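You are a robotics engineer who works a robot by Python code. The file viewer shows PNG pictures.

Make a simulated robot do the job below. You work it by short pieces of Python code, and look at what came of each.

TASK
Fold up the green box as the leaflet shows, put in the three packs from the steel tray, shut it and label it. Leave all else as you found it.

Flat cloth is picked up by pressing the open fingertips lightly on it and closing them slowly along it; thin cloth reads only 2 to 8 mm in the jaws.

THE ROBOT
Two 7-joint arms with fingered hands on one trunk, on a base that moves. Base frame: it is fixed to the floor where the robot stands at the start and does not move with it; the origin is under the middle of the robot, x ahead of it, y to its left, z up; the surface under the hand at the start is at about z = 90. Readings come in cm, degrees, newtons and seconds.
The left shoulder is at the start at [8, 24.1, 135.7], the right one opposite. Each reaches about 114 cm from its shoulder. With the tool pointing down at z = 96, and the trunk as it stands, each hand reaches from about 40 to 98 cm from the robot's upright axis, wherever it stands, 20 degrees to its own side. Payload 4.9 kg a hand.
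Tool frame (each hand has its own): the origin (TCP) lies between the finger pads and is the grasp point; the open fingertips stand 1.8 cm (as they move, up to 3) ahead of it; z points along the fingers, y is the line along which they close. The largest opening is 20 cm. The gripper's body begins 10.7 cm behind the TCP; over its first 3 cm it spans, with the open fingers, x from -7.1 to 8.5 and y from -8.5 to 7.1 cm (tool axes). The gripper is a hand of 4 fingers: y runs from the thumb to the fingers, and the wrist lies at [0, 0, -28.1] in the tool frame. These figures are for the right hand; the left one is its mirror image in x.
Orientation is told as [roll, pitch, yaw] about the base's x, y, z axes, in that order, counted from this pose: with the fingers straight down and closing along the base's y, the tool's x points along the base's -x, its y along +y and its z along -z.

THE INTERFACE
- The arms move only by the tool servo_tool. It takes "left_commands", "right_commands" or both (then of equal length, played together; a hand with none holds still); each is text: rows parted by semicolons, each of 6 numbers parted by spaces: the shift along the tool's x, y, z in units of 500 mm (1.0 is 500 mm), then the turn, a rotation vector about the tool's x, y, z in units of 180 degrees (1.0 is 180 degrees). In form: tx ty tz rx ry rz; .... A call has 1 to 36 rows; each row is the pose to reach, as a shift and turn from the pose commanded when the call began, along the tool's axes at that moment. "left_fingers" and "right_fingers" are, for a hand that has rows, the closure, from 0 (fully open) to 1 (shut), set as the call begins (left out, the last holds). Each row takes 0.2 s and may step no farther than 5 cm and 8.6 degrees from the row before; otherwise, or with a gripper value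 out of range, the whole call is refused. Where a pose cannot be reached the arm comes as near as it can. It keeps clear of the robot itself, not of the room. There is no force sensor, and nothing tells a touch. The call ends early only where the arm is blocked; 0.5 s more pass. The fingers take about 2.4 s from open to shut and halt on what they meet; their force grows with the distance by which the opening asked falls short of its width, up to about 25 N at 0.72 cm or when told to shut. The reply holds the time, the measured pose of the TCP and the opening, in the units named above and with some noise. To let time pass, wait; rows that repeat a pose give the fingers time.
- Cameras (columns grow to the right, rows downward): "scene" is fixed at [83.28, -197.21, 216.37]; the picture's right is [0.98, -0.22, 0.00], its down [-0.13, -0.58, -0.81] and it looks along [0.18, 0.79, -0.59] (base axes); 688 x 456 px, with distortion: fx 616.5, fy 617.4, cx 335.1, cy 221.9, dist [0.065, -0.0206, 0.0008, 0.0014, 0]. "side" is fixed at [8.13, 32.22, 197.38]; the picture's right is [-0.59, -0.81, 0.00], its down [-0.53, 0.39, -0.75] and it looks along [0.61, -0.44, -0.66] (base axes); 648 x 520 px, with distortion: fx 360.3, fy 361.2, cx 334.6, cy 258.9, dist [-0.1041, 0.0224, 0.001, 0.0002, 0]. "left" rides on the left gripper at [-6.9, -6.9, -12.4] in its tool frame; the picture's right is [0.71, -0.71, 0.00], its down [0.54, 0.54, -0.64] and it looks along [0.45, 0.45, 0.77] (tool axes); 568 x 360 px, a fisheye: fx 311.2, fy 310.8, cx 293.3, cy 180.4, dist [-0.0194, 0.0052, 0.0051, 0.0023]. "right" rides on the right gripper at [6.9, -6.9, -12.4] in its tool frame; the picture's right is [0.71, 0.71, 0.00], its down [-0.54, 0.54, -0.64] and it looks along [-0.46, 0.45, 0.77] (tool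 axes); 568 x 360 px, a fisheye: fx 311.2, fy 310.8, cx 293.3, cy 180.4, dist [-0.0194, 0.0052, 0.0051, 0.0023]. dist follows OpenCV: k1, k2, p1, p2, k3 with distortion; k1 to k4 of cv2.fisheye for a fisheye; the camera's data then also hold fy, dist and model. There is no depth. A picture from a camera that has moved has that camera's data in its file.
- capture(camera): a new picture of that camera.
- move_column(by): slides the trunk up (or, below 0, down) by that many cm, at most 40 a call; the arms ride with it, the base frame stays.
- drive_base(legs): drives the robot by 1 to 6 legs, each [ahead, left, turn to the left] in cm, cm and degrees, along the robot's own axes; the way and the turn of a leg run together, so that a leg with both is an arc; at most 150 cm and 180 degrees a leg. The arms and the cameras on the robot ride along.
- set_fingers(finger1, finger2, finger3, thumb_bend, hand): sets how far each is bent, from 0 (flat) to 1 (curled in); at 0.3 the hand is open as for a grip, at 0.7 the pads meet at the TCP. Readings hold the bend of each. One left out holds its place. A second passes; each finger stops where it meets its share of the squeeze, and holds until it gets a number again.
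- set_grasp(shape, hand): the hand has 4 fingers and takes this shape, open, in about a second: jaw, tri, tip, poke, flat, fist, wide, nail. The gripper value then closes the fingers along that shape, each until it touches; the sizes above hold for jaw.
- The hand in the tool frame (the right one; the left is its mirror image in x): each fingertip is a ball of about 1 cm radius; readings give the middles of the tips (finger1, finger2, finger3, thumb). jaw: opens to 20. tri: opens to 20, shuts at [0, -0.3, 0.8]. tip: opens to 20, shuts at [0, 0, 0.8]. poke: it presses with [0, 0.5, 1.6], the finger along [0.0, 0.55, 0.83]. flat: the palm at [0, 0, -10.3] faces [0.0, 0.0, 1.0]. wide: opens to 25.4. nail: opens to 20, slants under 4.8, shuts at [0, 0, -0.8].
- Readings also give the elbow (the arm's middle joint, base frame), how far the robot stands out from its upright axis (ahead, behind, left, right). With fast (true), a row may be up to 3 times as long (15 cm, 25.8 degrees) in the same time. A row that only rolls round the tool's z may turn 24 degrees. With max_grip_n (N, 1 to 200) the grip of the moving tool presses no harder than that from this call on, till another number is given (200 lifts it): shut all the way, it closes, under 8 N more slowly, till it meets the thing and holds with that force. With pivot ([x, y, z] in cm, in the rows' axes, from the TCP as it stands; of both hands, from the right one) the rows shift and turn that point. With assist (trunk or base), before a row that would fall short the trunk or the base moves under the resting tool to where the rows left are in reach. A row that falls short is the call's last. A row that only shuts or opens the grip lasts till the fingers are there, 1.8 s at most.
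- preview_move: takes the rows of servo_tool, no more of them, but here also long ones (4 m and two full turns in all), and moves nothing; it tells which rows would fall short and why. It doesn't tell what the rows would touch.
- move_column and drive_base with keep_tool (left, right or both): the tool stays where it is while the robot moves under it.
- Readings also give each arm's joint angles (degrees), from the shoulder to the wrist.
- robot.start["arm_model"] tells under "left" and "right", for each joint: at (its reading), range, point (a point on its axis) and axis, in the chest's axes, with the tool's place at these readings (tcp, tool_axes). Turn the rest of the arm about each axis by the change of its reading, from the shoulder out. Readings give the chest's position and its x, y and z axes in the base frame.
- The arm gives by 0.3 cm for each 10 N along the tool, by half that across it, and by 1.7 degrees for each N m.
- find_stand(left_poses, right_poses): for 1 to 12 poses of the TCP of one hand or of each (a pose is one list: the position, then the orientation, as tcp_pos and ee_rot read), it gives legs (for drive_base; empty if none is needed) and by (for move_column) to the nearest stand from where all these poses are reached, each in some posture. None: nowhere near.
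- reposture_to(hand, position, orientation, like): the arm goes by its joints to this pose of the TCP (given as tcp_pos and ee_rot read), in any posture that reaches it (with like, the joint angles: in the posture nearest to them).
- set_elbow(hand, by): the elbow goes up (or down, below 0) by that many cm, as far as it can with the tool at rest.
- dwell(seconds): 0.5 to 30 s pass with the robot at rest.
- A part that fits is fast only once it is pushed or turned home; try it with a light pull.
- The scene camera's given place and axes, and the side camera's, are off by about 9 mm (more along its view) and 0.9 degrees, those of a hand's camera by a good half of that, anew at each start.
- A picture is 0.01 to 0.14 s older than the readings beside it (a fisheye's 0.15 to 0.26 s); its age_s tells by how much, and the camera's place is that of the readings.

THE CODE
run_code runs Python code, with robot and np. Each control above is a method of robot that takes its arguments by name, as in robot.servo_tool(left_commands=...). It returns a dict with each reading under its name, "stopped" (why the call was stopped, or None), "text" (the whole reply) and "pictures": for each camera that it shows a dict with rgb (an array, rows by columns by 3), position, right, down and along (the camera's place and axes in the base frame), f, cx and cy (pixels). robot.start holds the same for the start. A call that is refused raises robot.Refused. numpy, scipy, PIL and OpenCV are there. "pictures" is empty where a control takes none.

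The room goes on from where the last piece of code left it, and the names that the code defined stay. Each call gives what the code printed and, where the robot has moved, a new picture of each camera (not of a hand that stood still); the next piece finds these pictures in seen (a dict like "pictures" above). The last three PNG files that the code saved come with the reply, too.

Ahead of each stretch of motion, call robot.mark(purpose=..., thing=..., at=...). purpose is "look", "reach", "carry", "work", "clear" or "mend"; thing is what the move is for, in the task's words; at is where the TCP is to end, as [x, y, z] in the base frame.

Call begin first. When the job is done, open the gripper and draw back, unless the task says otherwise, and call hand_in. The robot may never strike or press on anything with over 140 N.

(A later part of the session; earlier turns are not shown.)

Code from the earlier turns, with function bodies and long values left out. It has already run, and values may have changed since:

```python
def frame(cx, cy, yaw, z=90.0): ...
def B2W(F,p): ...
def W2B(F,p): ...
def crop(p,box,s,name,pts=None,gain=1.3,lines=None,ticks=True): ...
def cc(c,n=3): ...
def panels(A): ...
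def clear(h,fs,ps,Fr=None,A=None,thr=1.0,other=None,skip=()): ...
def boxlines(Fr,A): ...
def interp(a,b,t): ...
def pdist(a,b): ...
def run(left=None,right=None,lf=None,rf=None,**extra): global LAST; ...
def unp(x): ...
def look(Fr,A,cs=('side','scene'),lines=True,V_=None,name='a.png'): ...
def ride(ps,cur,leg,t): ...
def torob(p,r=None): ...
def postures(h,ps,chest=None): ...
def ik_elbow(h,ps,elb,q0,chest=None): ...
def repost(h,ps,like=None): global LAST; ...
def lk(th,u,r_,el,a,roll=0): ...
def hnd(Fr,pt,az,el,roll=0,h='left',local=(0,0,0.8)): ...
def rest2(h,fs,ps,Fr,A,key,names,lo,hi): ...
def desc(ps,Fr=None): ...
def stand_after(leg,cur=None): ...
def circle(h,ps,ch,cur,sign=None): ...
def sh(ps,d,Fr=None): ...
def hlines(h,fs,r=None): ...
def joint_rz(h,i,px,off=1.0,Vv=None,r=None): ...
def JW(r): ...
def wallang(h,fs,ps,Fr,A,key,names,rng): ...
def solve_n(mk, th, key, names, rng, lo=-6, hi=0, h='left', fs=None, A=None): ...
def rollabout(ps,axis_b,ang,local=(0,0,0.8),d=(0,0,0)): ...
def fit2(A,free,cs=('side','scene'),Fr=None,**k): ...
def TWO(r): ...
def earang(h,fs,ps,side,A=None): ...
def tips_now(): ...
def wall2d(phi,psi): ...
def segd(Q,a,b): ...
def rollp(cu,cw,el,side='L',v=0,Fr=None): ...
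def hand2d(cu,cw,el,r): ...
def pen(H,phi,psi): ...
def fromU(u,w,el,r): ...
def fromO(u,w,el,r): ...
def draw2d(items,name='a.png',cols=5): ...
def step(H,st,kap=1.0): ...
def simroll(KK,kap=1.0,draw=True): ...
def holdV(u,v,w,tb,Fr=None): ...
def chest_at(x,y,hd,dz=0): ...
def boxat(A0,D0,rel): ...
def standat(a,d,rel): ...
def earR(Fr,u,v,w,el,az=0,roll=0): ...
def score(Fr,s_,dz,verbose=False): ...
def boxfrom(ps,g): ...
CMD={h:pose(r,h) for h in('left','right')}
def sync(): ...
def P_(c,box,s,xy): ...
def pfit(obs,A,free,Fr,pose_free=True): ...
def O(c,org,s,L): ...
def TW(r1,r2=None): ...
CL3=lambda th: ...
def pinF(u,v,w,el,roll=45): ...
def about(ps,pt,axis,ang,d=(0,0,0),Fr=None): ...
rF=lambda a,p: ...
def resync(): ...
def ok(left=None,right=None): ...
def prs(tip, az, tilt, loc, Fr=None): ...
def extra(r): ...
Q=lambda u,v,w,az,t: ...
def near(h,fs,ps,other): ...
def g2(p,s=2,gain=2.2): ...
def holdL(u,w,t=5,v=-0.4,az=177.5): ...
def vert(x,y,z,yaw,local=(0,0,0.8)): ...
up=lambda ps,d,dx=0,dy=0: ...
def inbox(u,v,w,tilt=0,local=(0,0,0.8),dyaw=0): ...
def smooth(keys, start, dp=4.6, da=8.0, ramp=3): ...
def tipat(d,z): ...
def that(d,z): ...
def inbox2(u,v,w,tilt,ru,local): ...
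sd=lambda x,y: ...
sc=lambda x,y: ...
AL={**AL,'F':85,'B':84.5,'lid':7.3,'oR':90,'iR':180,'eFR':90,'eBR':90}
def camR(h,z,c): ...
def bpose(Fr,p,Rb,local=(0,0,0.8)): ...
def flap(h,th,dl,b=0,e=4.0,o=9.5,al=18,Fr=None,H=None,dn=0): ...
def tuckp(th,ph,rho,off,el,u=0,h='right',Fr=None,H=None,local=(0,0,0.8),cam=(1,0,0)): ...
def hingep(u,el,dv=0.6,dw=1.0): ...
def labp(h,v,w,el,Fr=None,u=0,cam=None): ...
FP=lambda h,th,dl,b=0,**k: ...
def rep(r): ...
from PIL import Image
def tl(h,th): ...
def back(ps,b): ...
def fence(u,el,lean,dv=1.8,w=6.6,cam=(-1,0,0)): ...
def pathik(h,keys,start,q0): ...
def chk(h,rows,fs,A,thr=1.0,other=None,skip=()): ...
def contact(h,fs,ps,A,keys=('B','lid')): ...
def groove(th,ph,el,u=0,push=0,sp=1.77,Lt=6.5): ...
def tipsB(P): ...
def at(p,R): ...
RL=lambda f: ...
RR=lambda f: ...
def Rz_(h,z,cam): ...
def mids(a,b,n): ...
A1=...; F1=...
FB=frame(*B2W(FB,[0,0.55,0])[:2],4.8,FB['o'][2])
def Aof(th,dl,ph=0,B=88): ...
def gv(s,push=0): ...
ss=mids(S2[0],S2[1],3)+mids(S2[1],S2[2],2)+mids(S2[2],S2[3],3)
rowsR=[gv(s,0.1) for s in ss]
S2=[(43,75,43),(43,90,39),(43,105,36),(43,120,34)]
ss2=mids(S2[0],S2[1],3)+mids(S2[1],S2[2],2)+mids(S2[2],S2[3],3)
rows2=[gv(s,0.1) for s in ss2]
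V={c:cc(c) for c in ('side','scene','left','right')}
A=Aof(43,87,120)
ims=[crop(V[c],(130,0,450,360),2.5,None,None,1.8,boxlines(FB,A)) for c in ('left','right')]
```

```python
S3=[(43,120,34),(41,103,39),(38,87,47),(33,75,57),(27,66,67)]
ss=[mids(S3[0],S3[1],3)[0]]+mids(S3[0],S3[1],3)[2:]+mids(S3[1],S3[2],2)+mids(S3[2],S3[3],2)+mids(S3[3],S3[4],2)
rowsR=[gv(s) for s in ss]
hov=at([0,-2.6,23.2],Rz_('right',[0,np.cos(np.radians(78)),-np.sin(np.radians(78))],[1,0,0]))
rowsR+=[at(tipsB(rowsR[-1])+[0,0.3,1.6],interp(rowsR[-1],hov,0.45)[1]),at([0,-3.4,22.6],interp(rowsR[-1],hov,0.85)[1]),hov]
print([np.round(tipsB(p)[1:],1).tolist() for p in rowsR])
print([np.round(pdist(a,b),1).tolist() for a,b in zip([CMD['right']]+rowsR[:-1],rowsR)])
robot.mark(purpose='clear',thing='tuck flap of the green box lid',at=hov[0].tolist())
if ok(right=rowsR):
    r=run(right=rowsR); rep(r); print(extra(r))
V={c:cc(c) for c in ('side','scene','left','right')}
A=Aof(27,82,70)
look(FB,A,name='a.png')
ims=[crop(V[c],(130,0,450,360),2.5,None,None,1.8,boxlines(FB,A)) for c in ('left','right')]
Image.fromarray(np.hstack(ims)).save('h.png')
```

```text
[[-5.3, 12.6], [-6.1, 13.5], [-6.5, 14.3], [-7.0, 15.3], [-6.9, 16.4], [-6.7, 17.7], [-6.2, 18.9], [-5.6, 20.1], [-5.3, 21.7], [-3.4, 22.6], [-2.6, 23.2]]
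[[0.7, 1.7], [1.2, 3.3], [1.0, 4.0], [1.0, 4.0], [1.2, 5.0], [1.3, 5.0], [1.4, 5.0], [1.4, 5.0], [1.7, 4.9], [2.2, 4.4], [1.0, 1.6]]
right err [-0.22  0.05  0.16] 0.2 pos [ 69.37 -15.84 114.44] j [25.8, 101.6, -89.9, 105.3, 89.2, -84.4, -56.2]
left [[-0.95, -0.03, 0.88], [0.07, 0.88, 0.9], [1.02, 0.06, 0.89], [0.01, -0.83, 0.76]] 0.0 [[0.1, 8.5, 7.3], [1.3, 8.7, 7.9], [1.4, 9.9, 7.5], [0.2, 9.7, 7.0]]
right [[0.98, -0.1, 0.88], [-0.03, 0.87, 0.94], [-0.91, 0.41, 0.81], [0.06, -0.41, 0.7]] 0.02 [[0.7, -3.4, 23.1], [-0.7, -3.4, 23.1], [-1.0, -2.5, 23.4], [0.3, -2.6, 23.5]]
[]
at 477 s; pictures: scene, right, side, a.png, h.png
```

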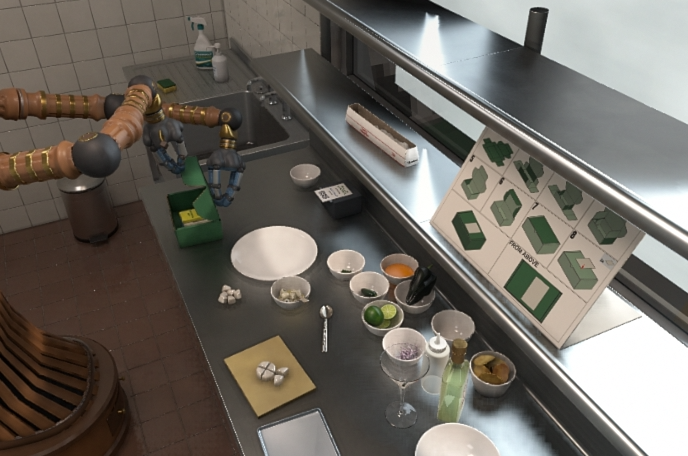

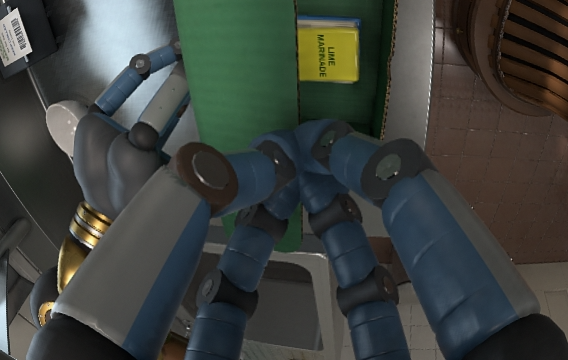

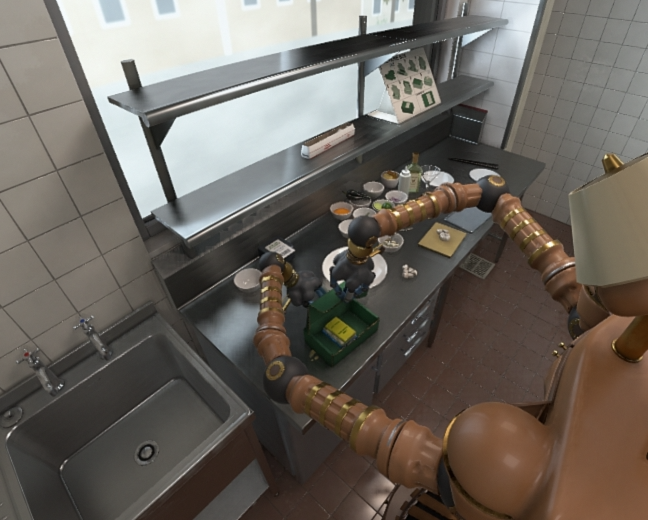

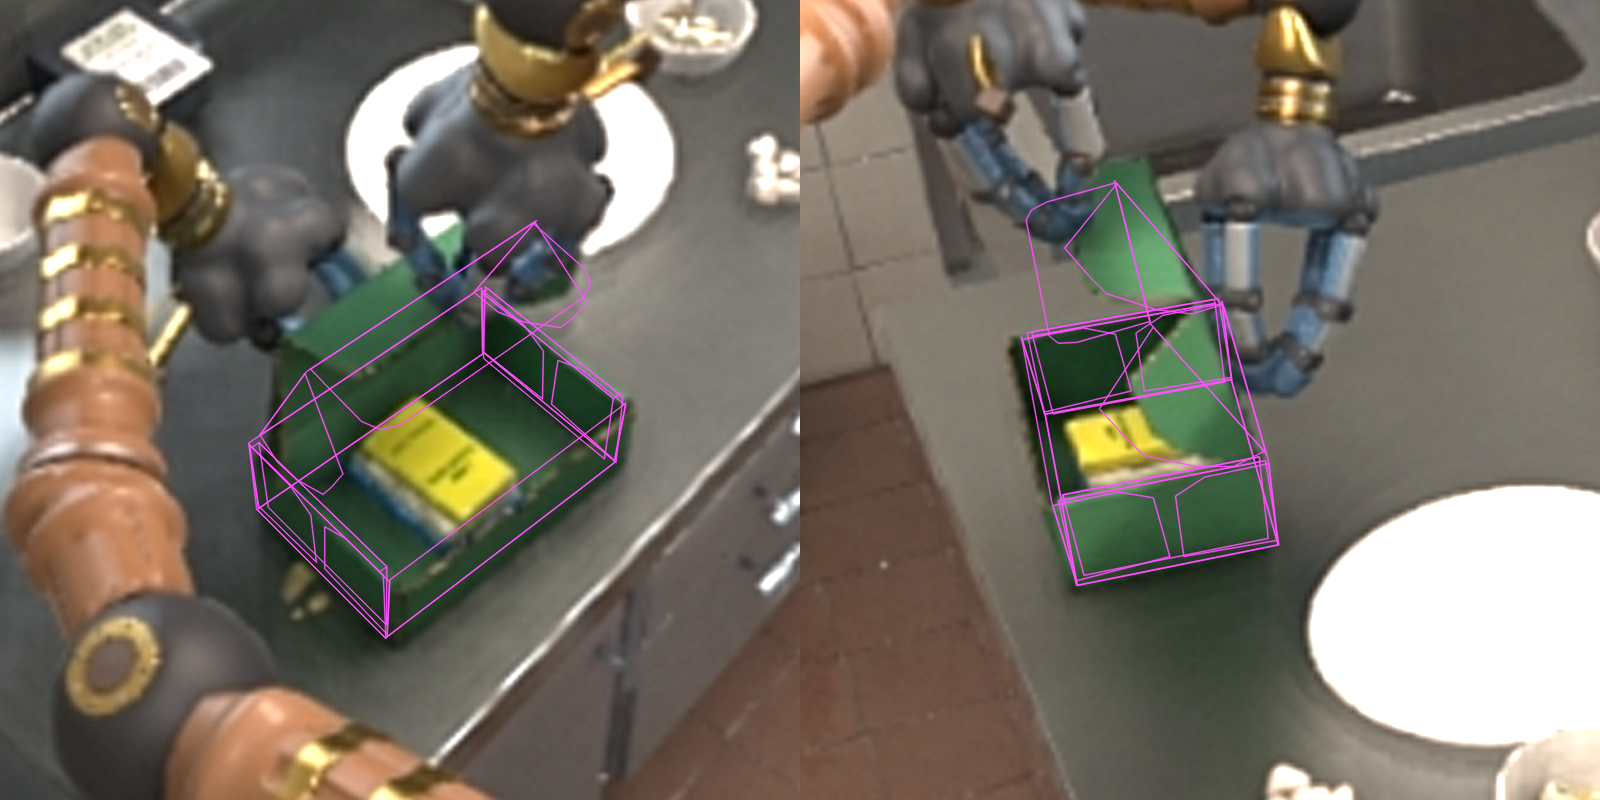

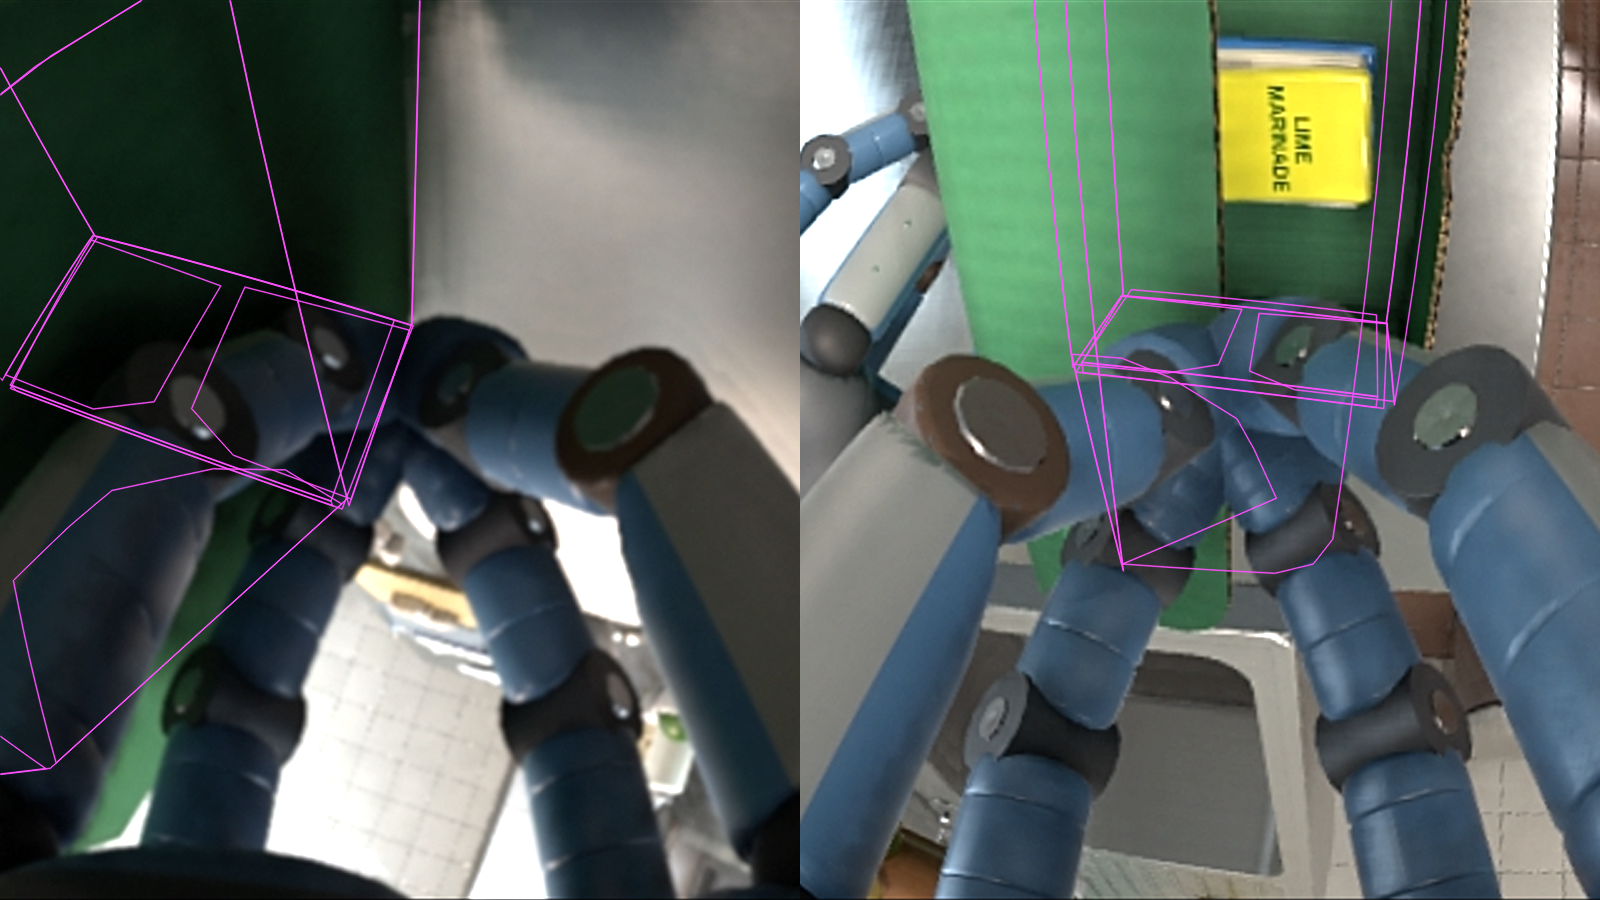

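```python
V={c:cc(c,6) for c in ('side','scene','left','right')}
ims=[]
for c,box in (('side',(290,270,390,370)),('scene',(150,150,250,250))):
    ims.append(crop(V[c],box,8,None,None,2.4))
Image.fromarray(np.hstack(ims)).save('b.png')
F1,A1=fit2(Aof(12,75,65,86),['lid','tk','dL','dR'],cs=('side','scene'),Fr=frame(*B2W(FB,[0,-0.9,0])[:2],4.8,FB['o'][2]),rngs=(4,3,2,2))
print(W2B(FB,F1['o']),F1['yaw'],'theta',A1['B']+A1['lid']-90)
ims=[]
for c,box in (('side',(290,270,390,370)),('scene',(150,150,250,250))):
    ims.append(crop(V[c],box,8,None,None,2.4,boxlines(F1,A1)))
Image.fromarray(np.hstack(ims)).save('a.png')
ims=[crop(V[c],(0,0,568,360),1.6,None,None,g,boxlines(F1,A1)) for c,g in (('left',3),('right',1.6))]
Image.fromarray(np.hstack(ims)).save('h.png')
```

```text
fit [242, 444] med 0.57 [ 71.4  -15.89   7.12] {'lid': np.float64(15.8), 'tk': np.float64(64.7), 'dL': np.float64(92.6), 'dR': np.float64(74.8)}
[ 0.15 -0.97  0.  ] 7.122572451042829 theta 11.822543287489452
at 477 s; pictures: b.png, a.png, h.png
```

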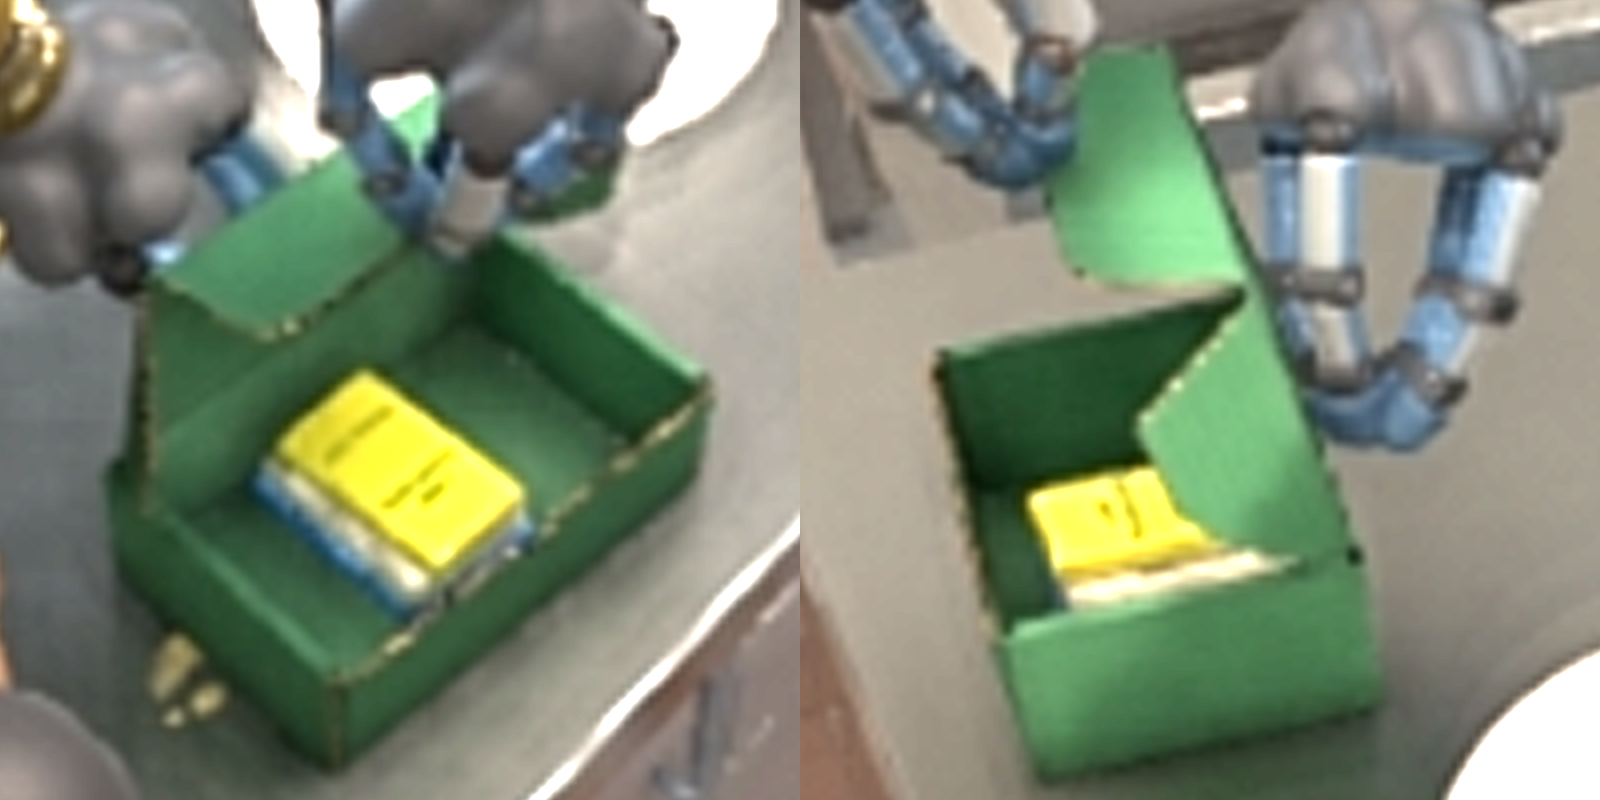

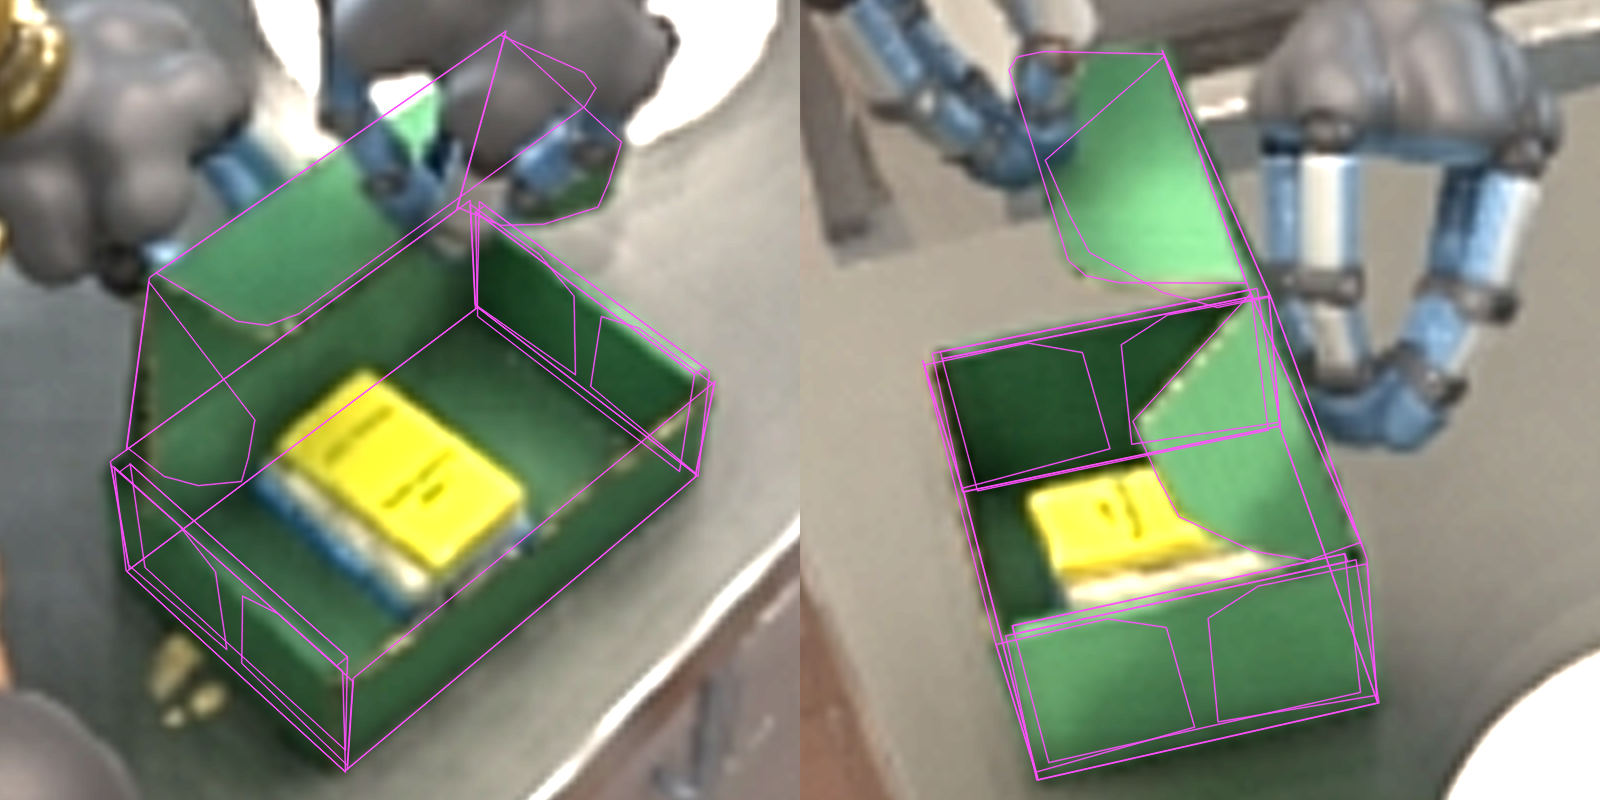

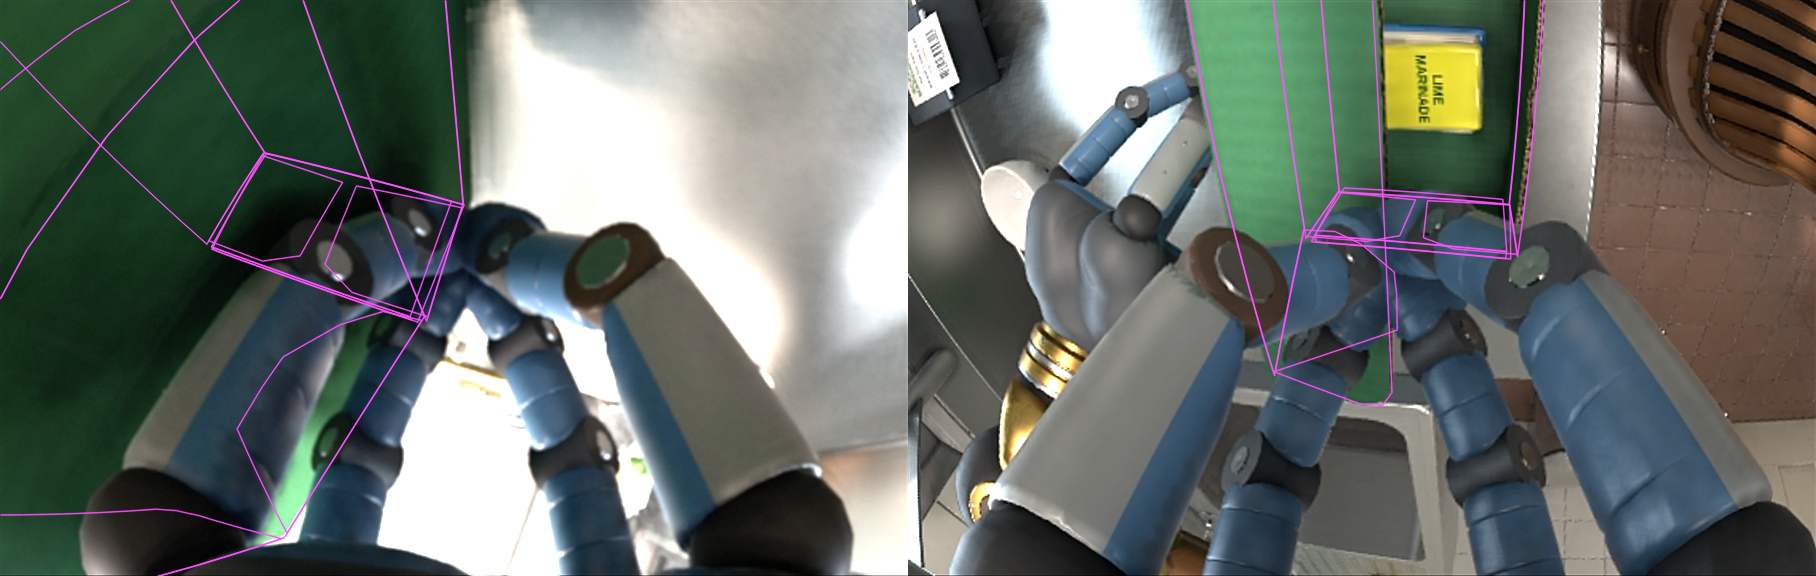

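```python
obs=O('side',(290,270),8,[((335,768),('F',0)),((338,680),('F',3)),((712,385),('F',2)),((700,475),('F',1)),((108,470),('B',3)),((155,275),('lid',3))])+O('scene',(150,150),8,[((240,783),('base',1)),((582,703),('base',2)),((560,560),('B',2)),((195,640),('F',2)),((135,360),('F',3)),((362,45),('lid',3)),((445,290),('lid',2)),((340,420),('dR',5))])
F2,A2=pfit(obs,Aof(12,75,65,86),['F','B','lid','dR'],FB)
print(W2B(FB,F2['o']),F2['yaw'],'theta',A2['B']+A2['lid']-90)
FBold=FB
FB=F2; A={**A2,'dL':57,'tk':66}
HG=np.array([0,7.1+7.3*np.cos(np.radians(A['B'])),7.28])
def flappt(th,dl,e=5.3,o=8.3,off=1.1,s=-1):
    t,d=np.radians([th,dl]); oh=np.array([0,-np.sin(t),np.cos(t)]); n=np.array([0,-np.cos(t),-np.sin(t)]); U=np.array([1.,0,0])
    eh=s*np.cos(d)*U+np.sin(d)*n; no=s*np.sin(d)*U-np.cos(d)*n
    return HG+s*10.1*U+o*oh+e*eh+off*no
RLF=Rz_('left',[0.8,-0.15,-0.58],[-1,0,0])
hovL=at(flappt(13,57,off=3.2),RLF)
p0=tipsB(CMD['left']); print(p0,tipsB(hovL),tipsB(CMD['right']))
RL=lambda f: interp(CMD['left'],hovL,f)[1]
rowsL=[CMD['left']]*2+smooth([at(p0+[-2.5,2.2,2],RL(0.15)),at([-11,11.5,13],RL(0.6)),at([-15.5,6.5,14.5],RL(0.9)),hovL],CMD['left'],dp=3.5)
pR=tipsB(CMD['right'])
rowsR=[at(pR+d,CMD['right'][1]) for d in([0,-0.2,0.25],[0,-0.45,0.8],[0,-0.55,1.5],[0,-0.5,2.1],[0,-0.4,2.4])]
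print(len(rowsL),chk('left',rowsL[2:],[JW(1.0)]*4,A,1.2,other=('right',[JW(1.0)]*4,rowsR)))
print(ok(left=rowsL,right=rowsR))
look(FB,A,name='a.png')
```

```text
[ 71.62 -15.78   6.55] {'F': np.float64(85.6), 'B': np.float64(89.5), 'lid': np.float64(11.5), 'dR': np.float64(67.0)}
[[0.16, -0.1], [0.29, -0.19], [-0.06, -0.13], [-0.45, 0.1], [0.14, -0.35], [-0.33, 0.01], [-0.0, -0.28], [-0.08, -0.05], [-0.06, -0.02], [0.02, -0.14], [-0.29, -0.15], [0.07, 0.12], [-0.01, -0.17], [-0.12, 0.25]]
[ 0.06 -0.74  0.  ] 6.546685713632557 theta 10.961173645928199
[1.07 9.98 7.4 ] [-15.67   2.67  14.76] [-0.12 -1.86 23.2 ]
12 [(0, {'lid': (1.1, 'f0m')})]
True
at 477 s; pictures: scene, side, a.png
```

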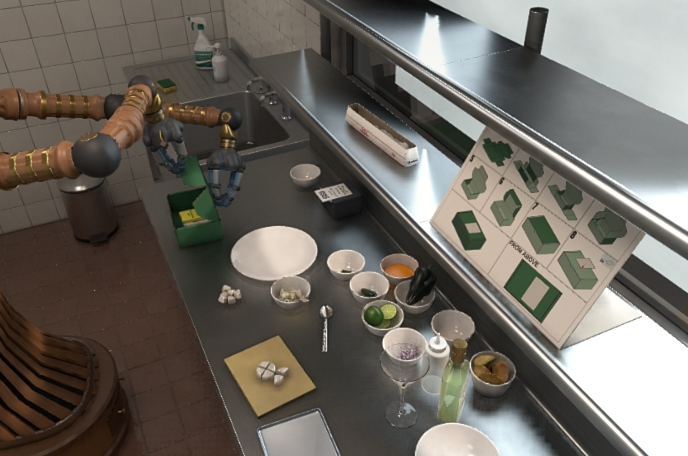

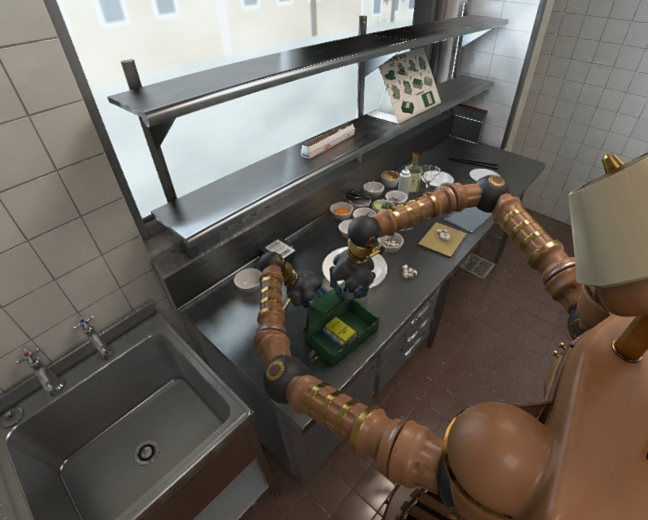

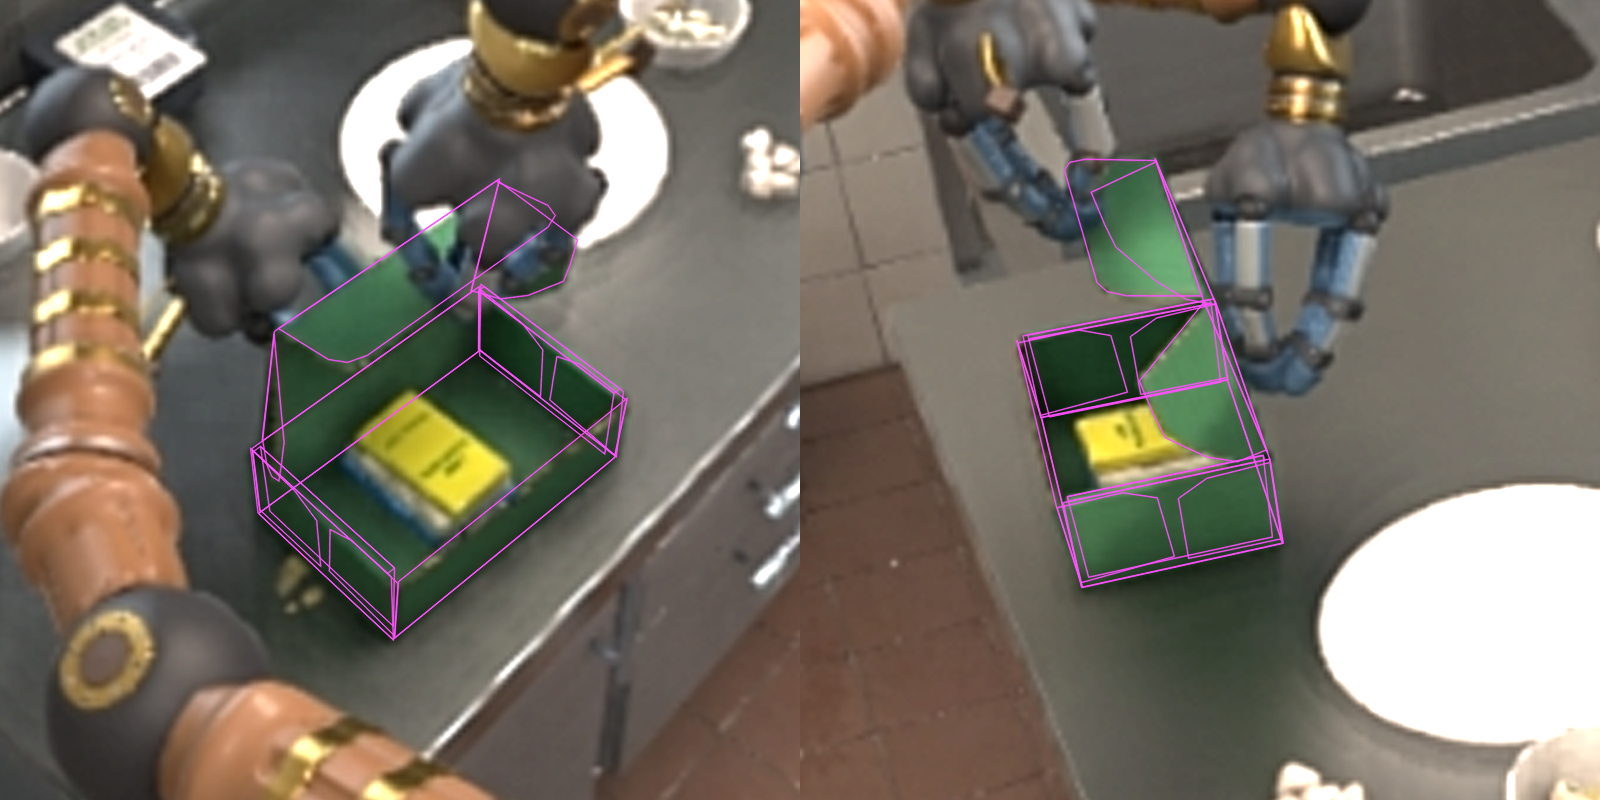

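```python
robot.mark(purpose='mend',thing='left dust flap of the green box lid',at=hovL[0].tolist())
if ok(left=rowsL,right=rowsR):
    r=run(left=rowsL,right=rowsR); rep(r); print(extra(r))
V={c:cc(c,6) for c in ('side','scene','left','right')}
ims=[]
for c,box in (('side',(290,270,390,370)),('scene',(150,150,250,250))):
    ims.append(crop(V[c],box,8,None,None,2.4))
Image.fromarray(np.hstack(ims)).save('b.png')
look(FB,A,name='a.png')
ims=[crop(V[c],(0,0,568,360),1.6,None,None,g,boxlines(FB,A)) for c,g in (('left',2.5),('right',1.6))]
Image.fromarray(np.hstack(ims)).save('h.png')
```

```text
left err [-0.09  0.09  0.13] 0.3 pos [ 72.44   0.83 105.65] j [51.4, 59.5, -68.6, 85.5, 108.1, -86.6, -95.5]
right err [ 0.02 -0.07  0.04] 0.3 pos [ 69.21 -16.   116.72] j [26.3, 103.4, -88.4, 105.3, 91.2, -85.2, -56.5]
left [[-0.95, -0.03, 0.88], [0.07, 0.88, 0.9], [1.02, 0.06, 0.89], [0.01, -0.83, 0.76]] 0.0 [[-16.1, 1.8, 14.5], [-15.3, 2.2, 15.5], [-15.2, 3.4, 15.3], [-16.1, 3.1, 14.3]]
right [[0.98, -0.1, 0.88], [0.04, 0.9, 0.82], [-0.91, 0.43, 0.86], [0.05, -0.61, 0.76]] 0.02 [[0.7, -2.9, 25.4], [-0.7, -2.9, 25.5], [-1.0, -1.9, 25.7], [0.4, -1.9, 25.8]]
[]
at 481 s; pictures: scene, right, left, side, b.png, a.png, h.png
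```

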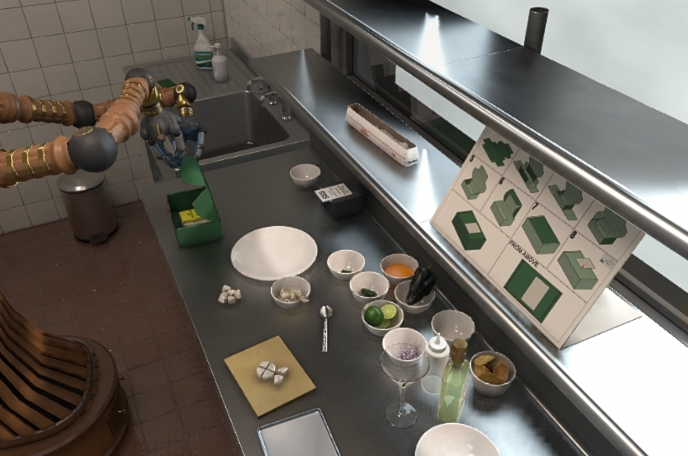

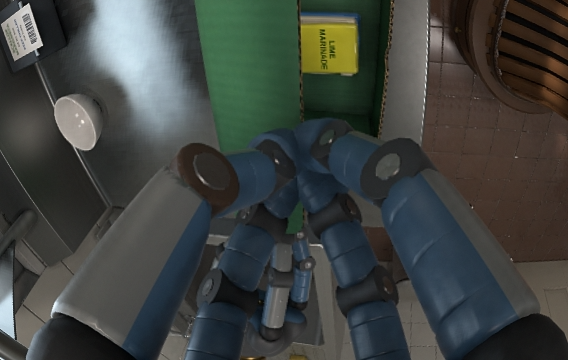

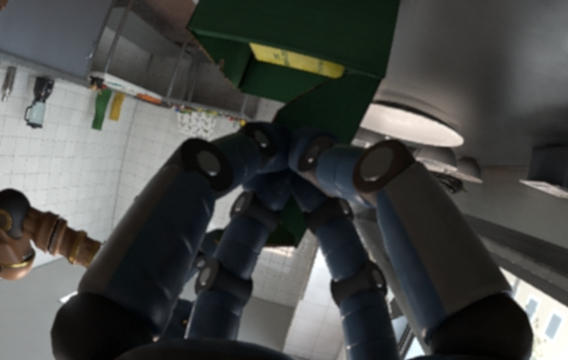

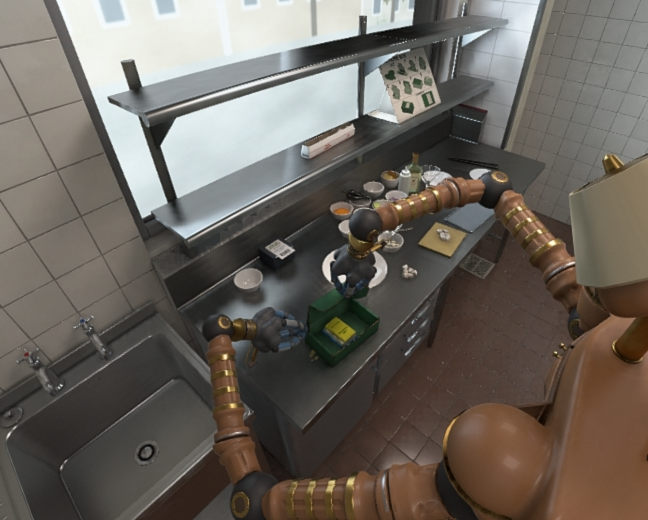

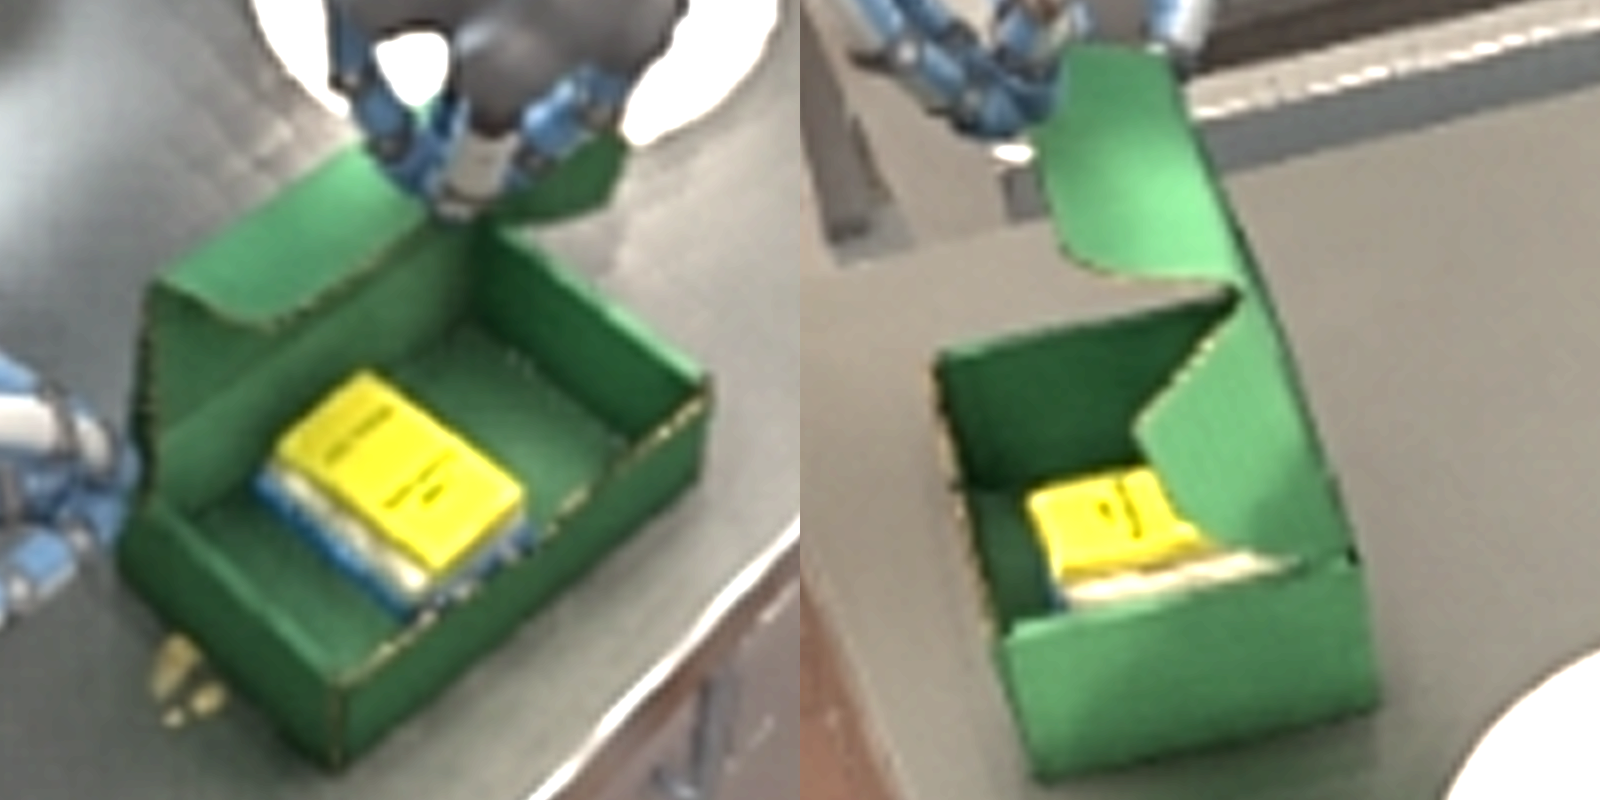

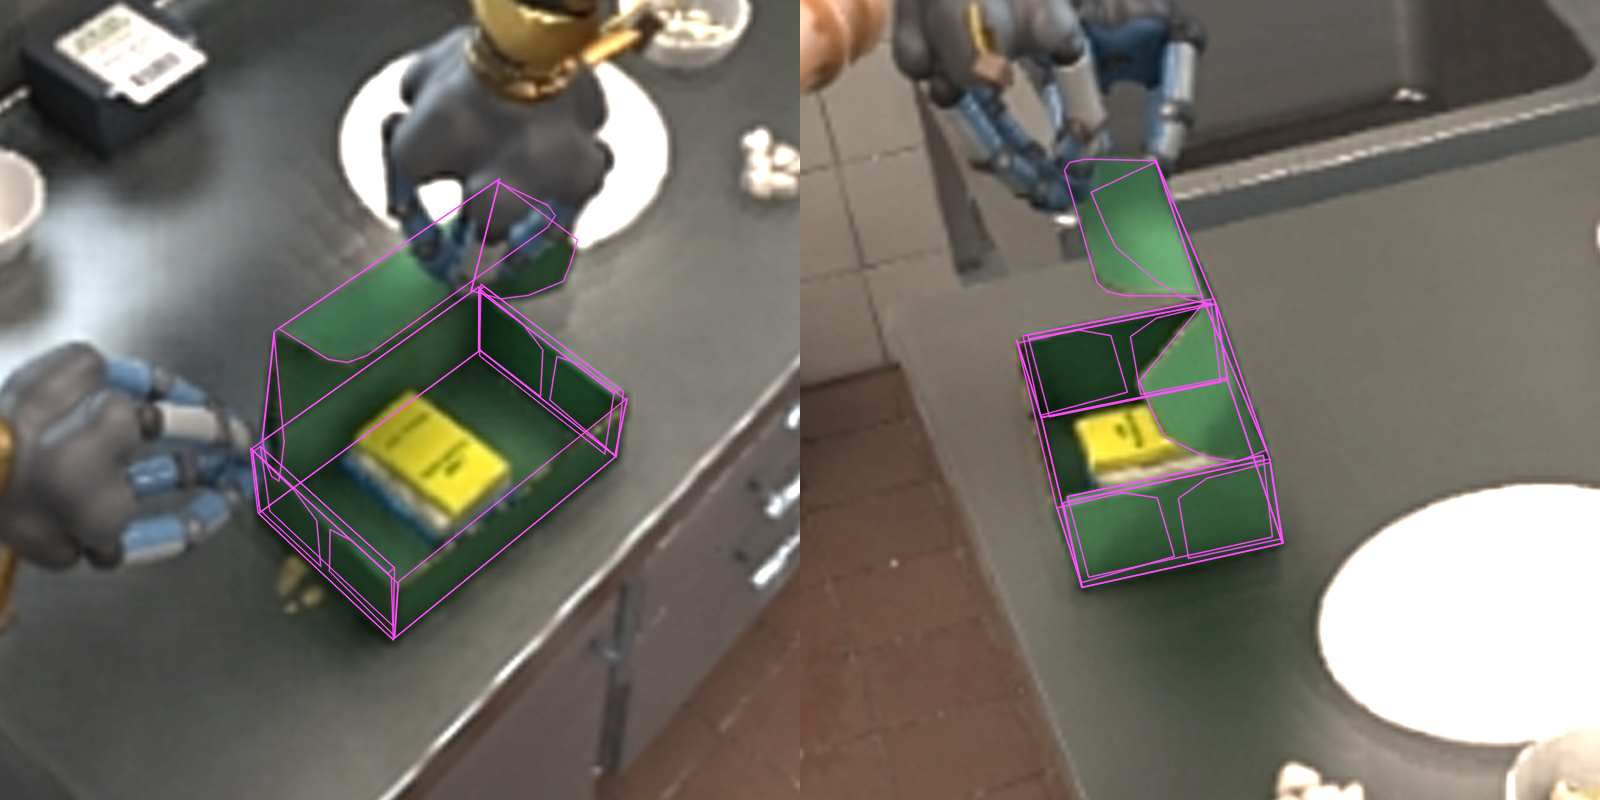

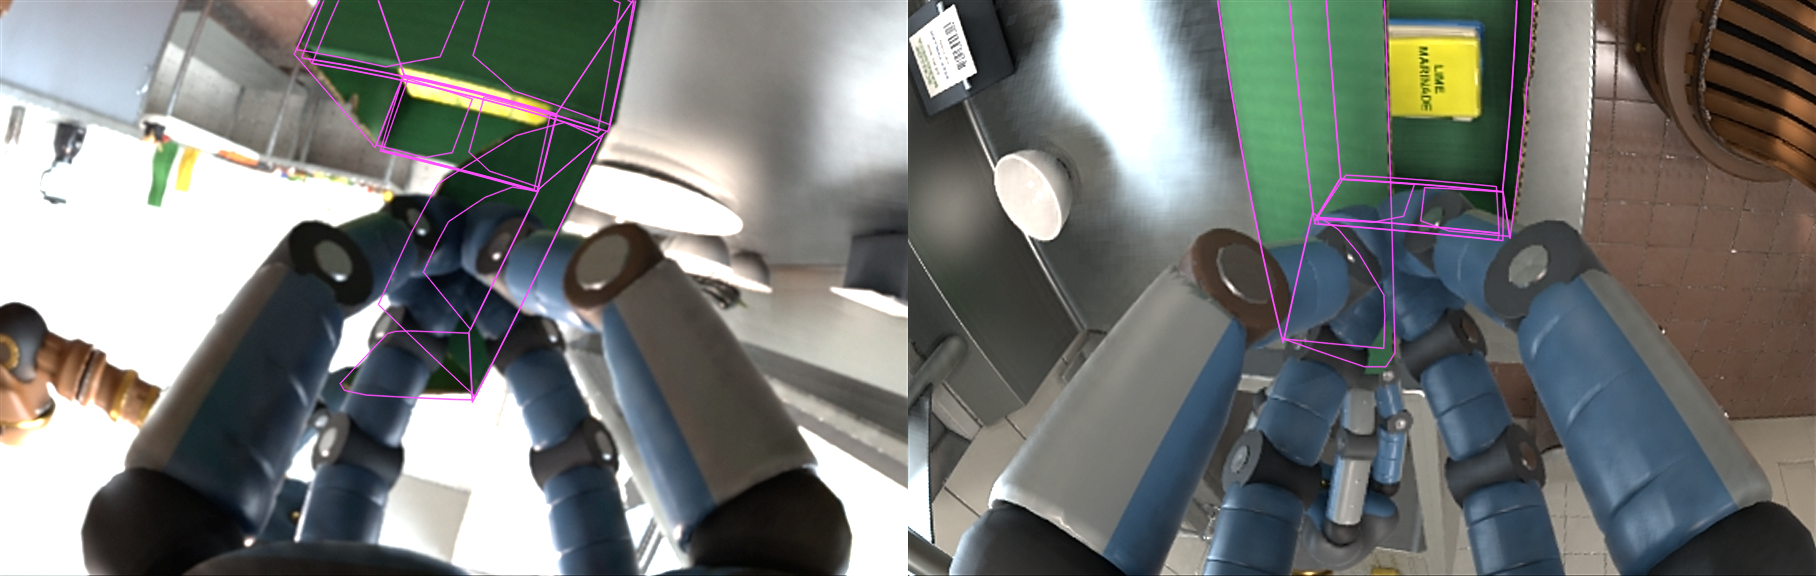

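```python
A=dict(A,dL=53,dR=68,tk=63)
ims=[crop(V['left'],(170,0,420,160),4,None,None,3.2),crop(V['left'],(170,0,420,160),4,None,None,3.2,boxlines(FB,A))]
Image.fromarray(np.vstack(ims)).save('h.png')
ims=[]
for c,box in (('side',(290,270,390,370)),('scene',(150,150,250,250))):
    ims.append(crop(V[c],box,8,None,None,2.4,boxlines(FB,A)))
Image.fromarray(np.hstack(ims)).save('a.png')
Image.fromarray(np.hstack([crop(V['right'],(180,0,440,260),3.5,None,None,2),crop(V['right'],(180,0,440,260),3.5,None,None,2,boxlines(FB,A))])).save('b.png')
```

```text
at 481 s; pictures: h.png, a.png, b.png
```

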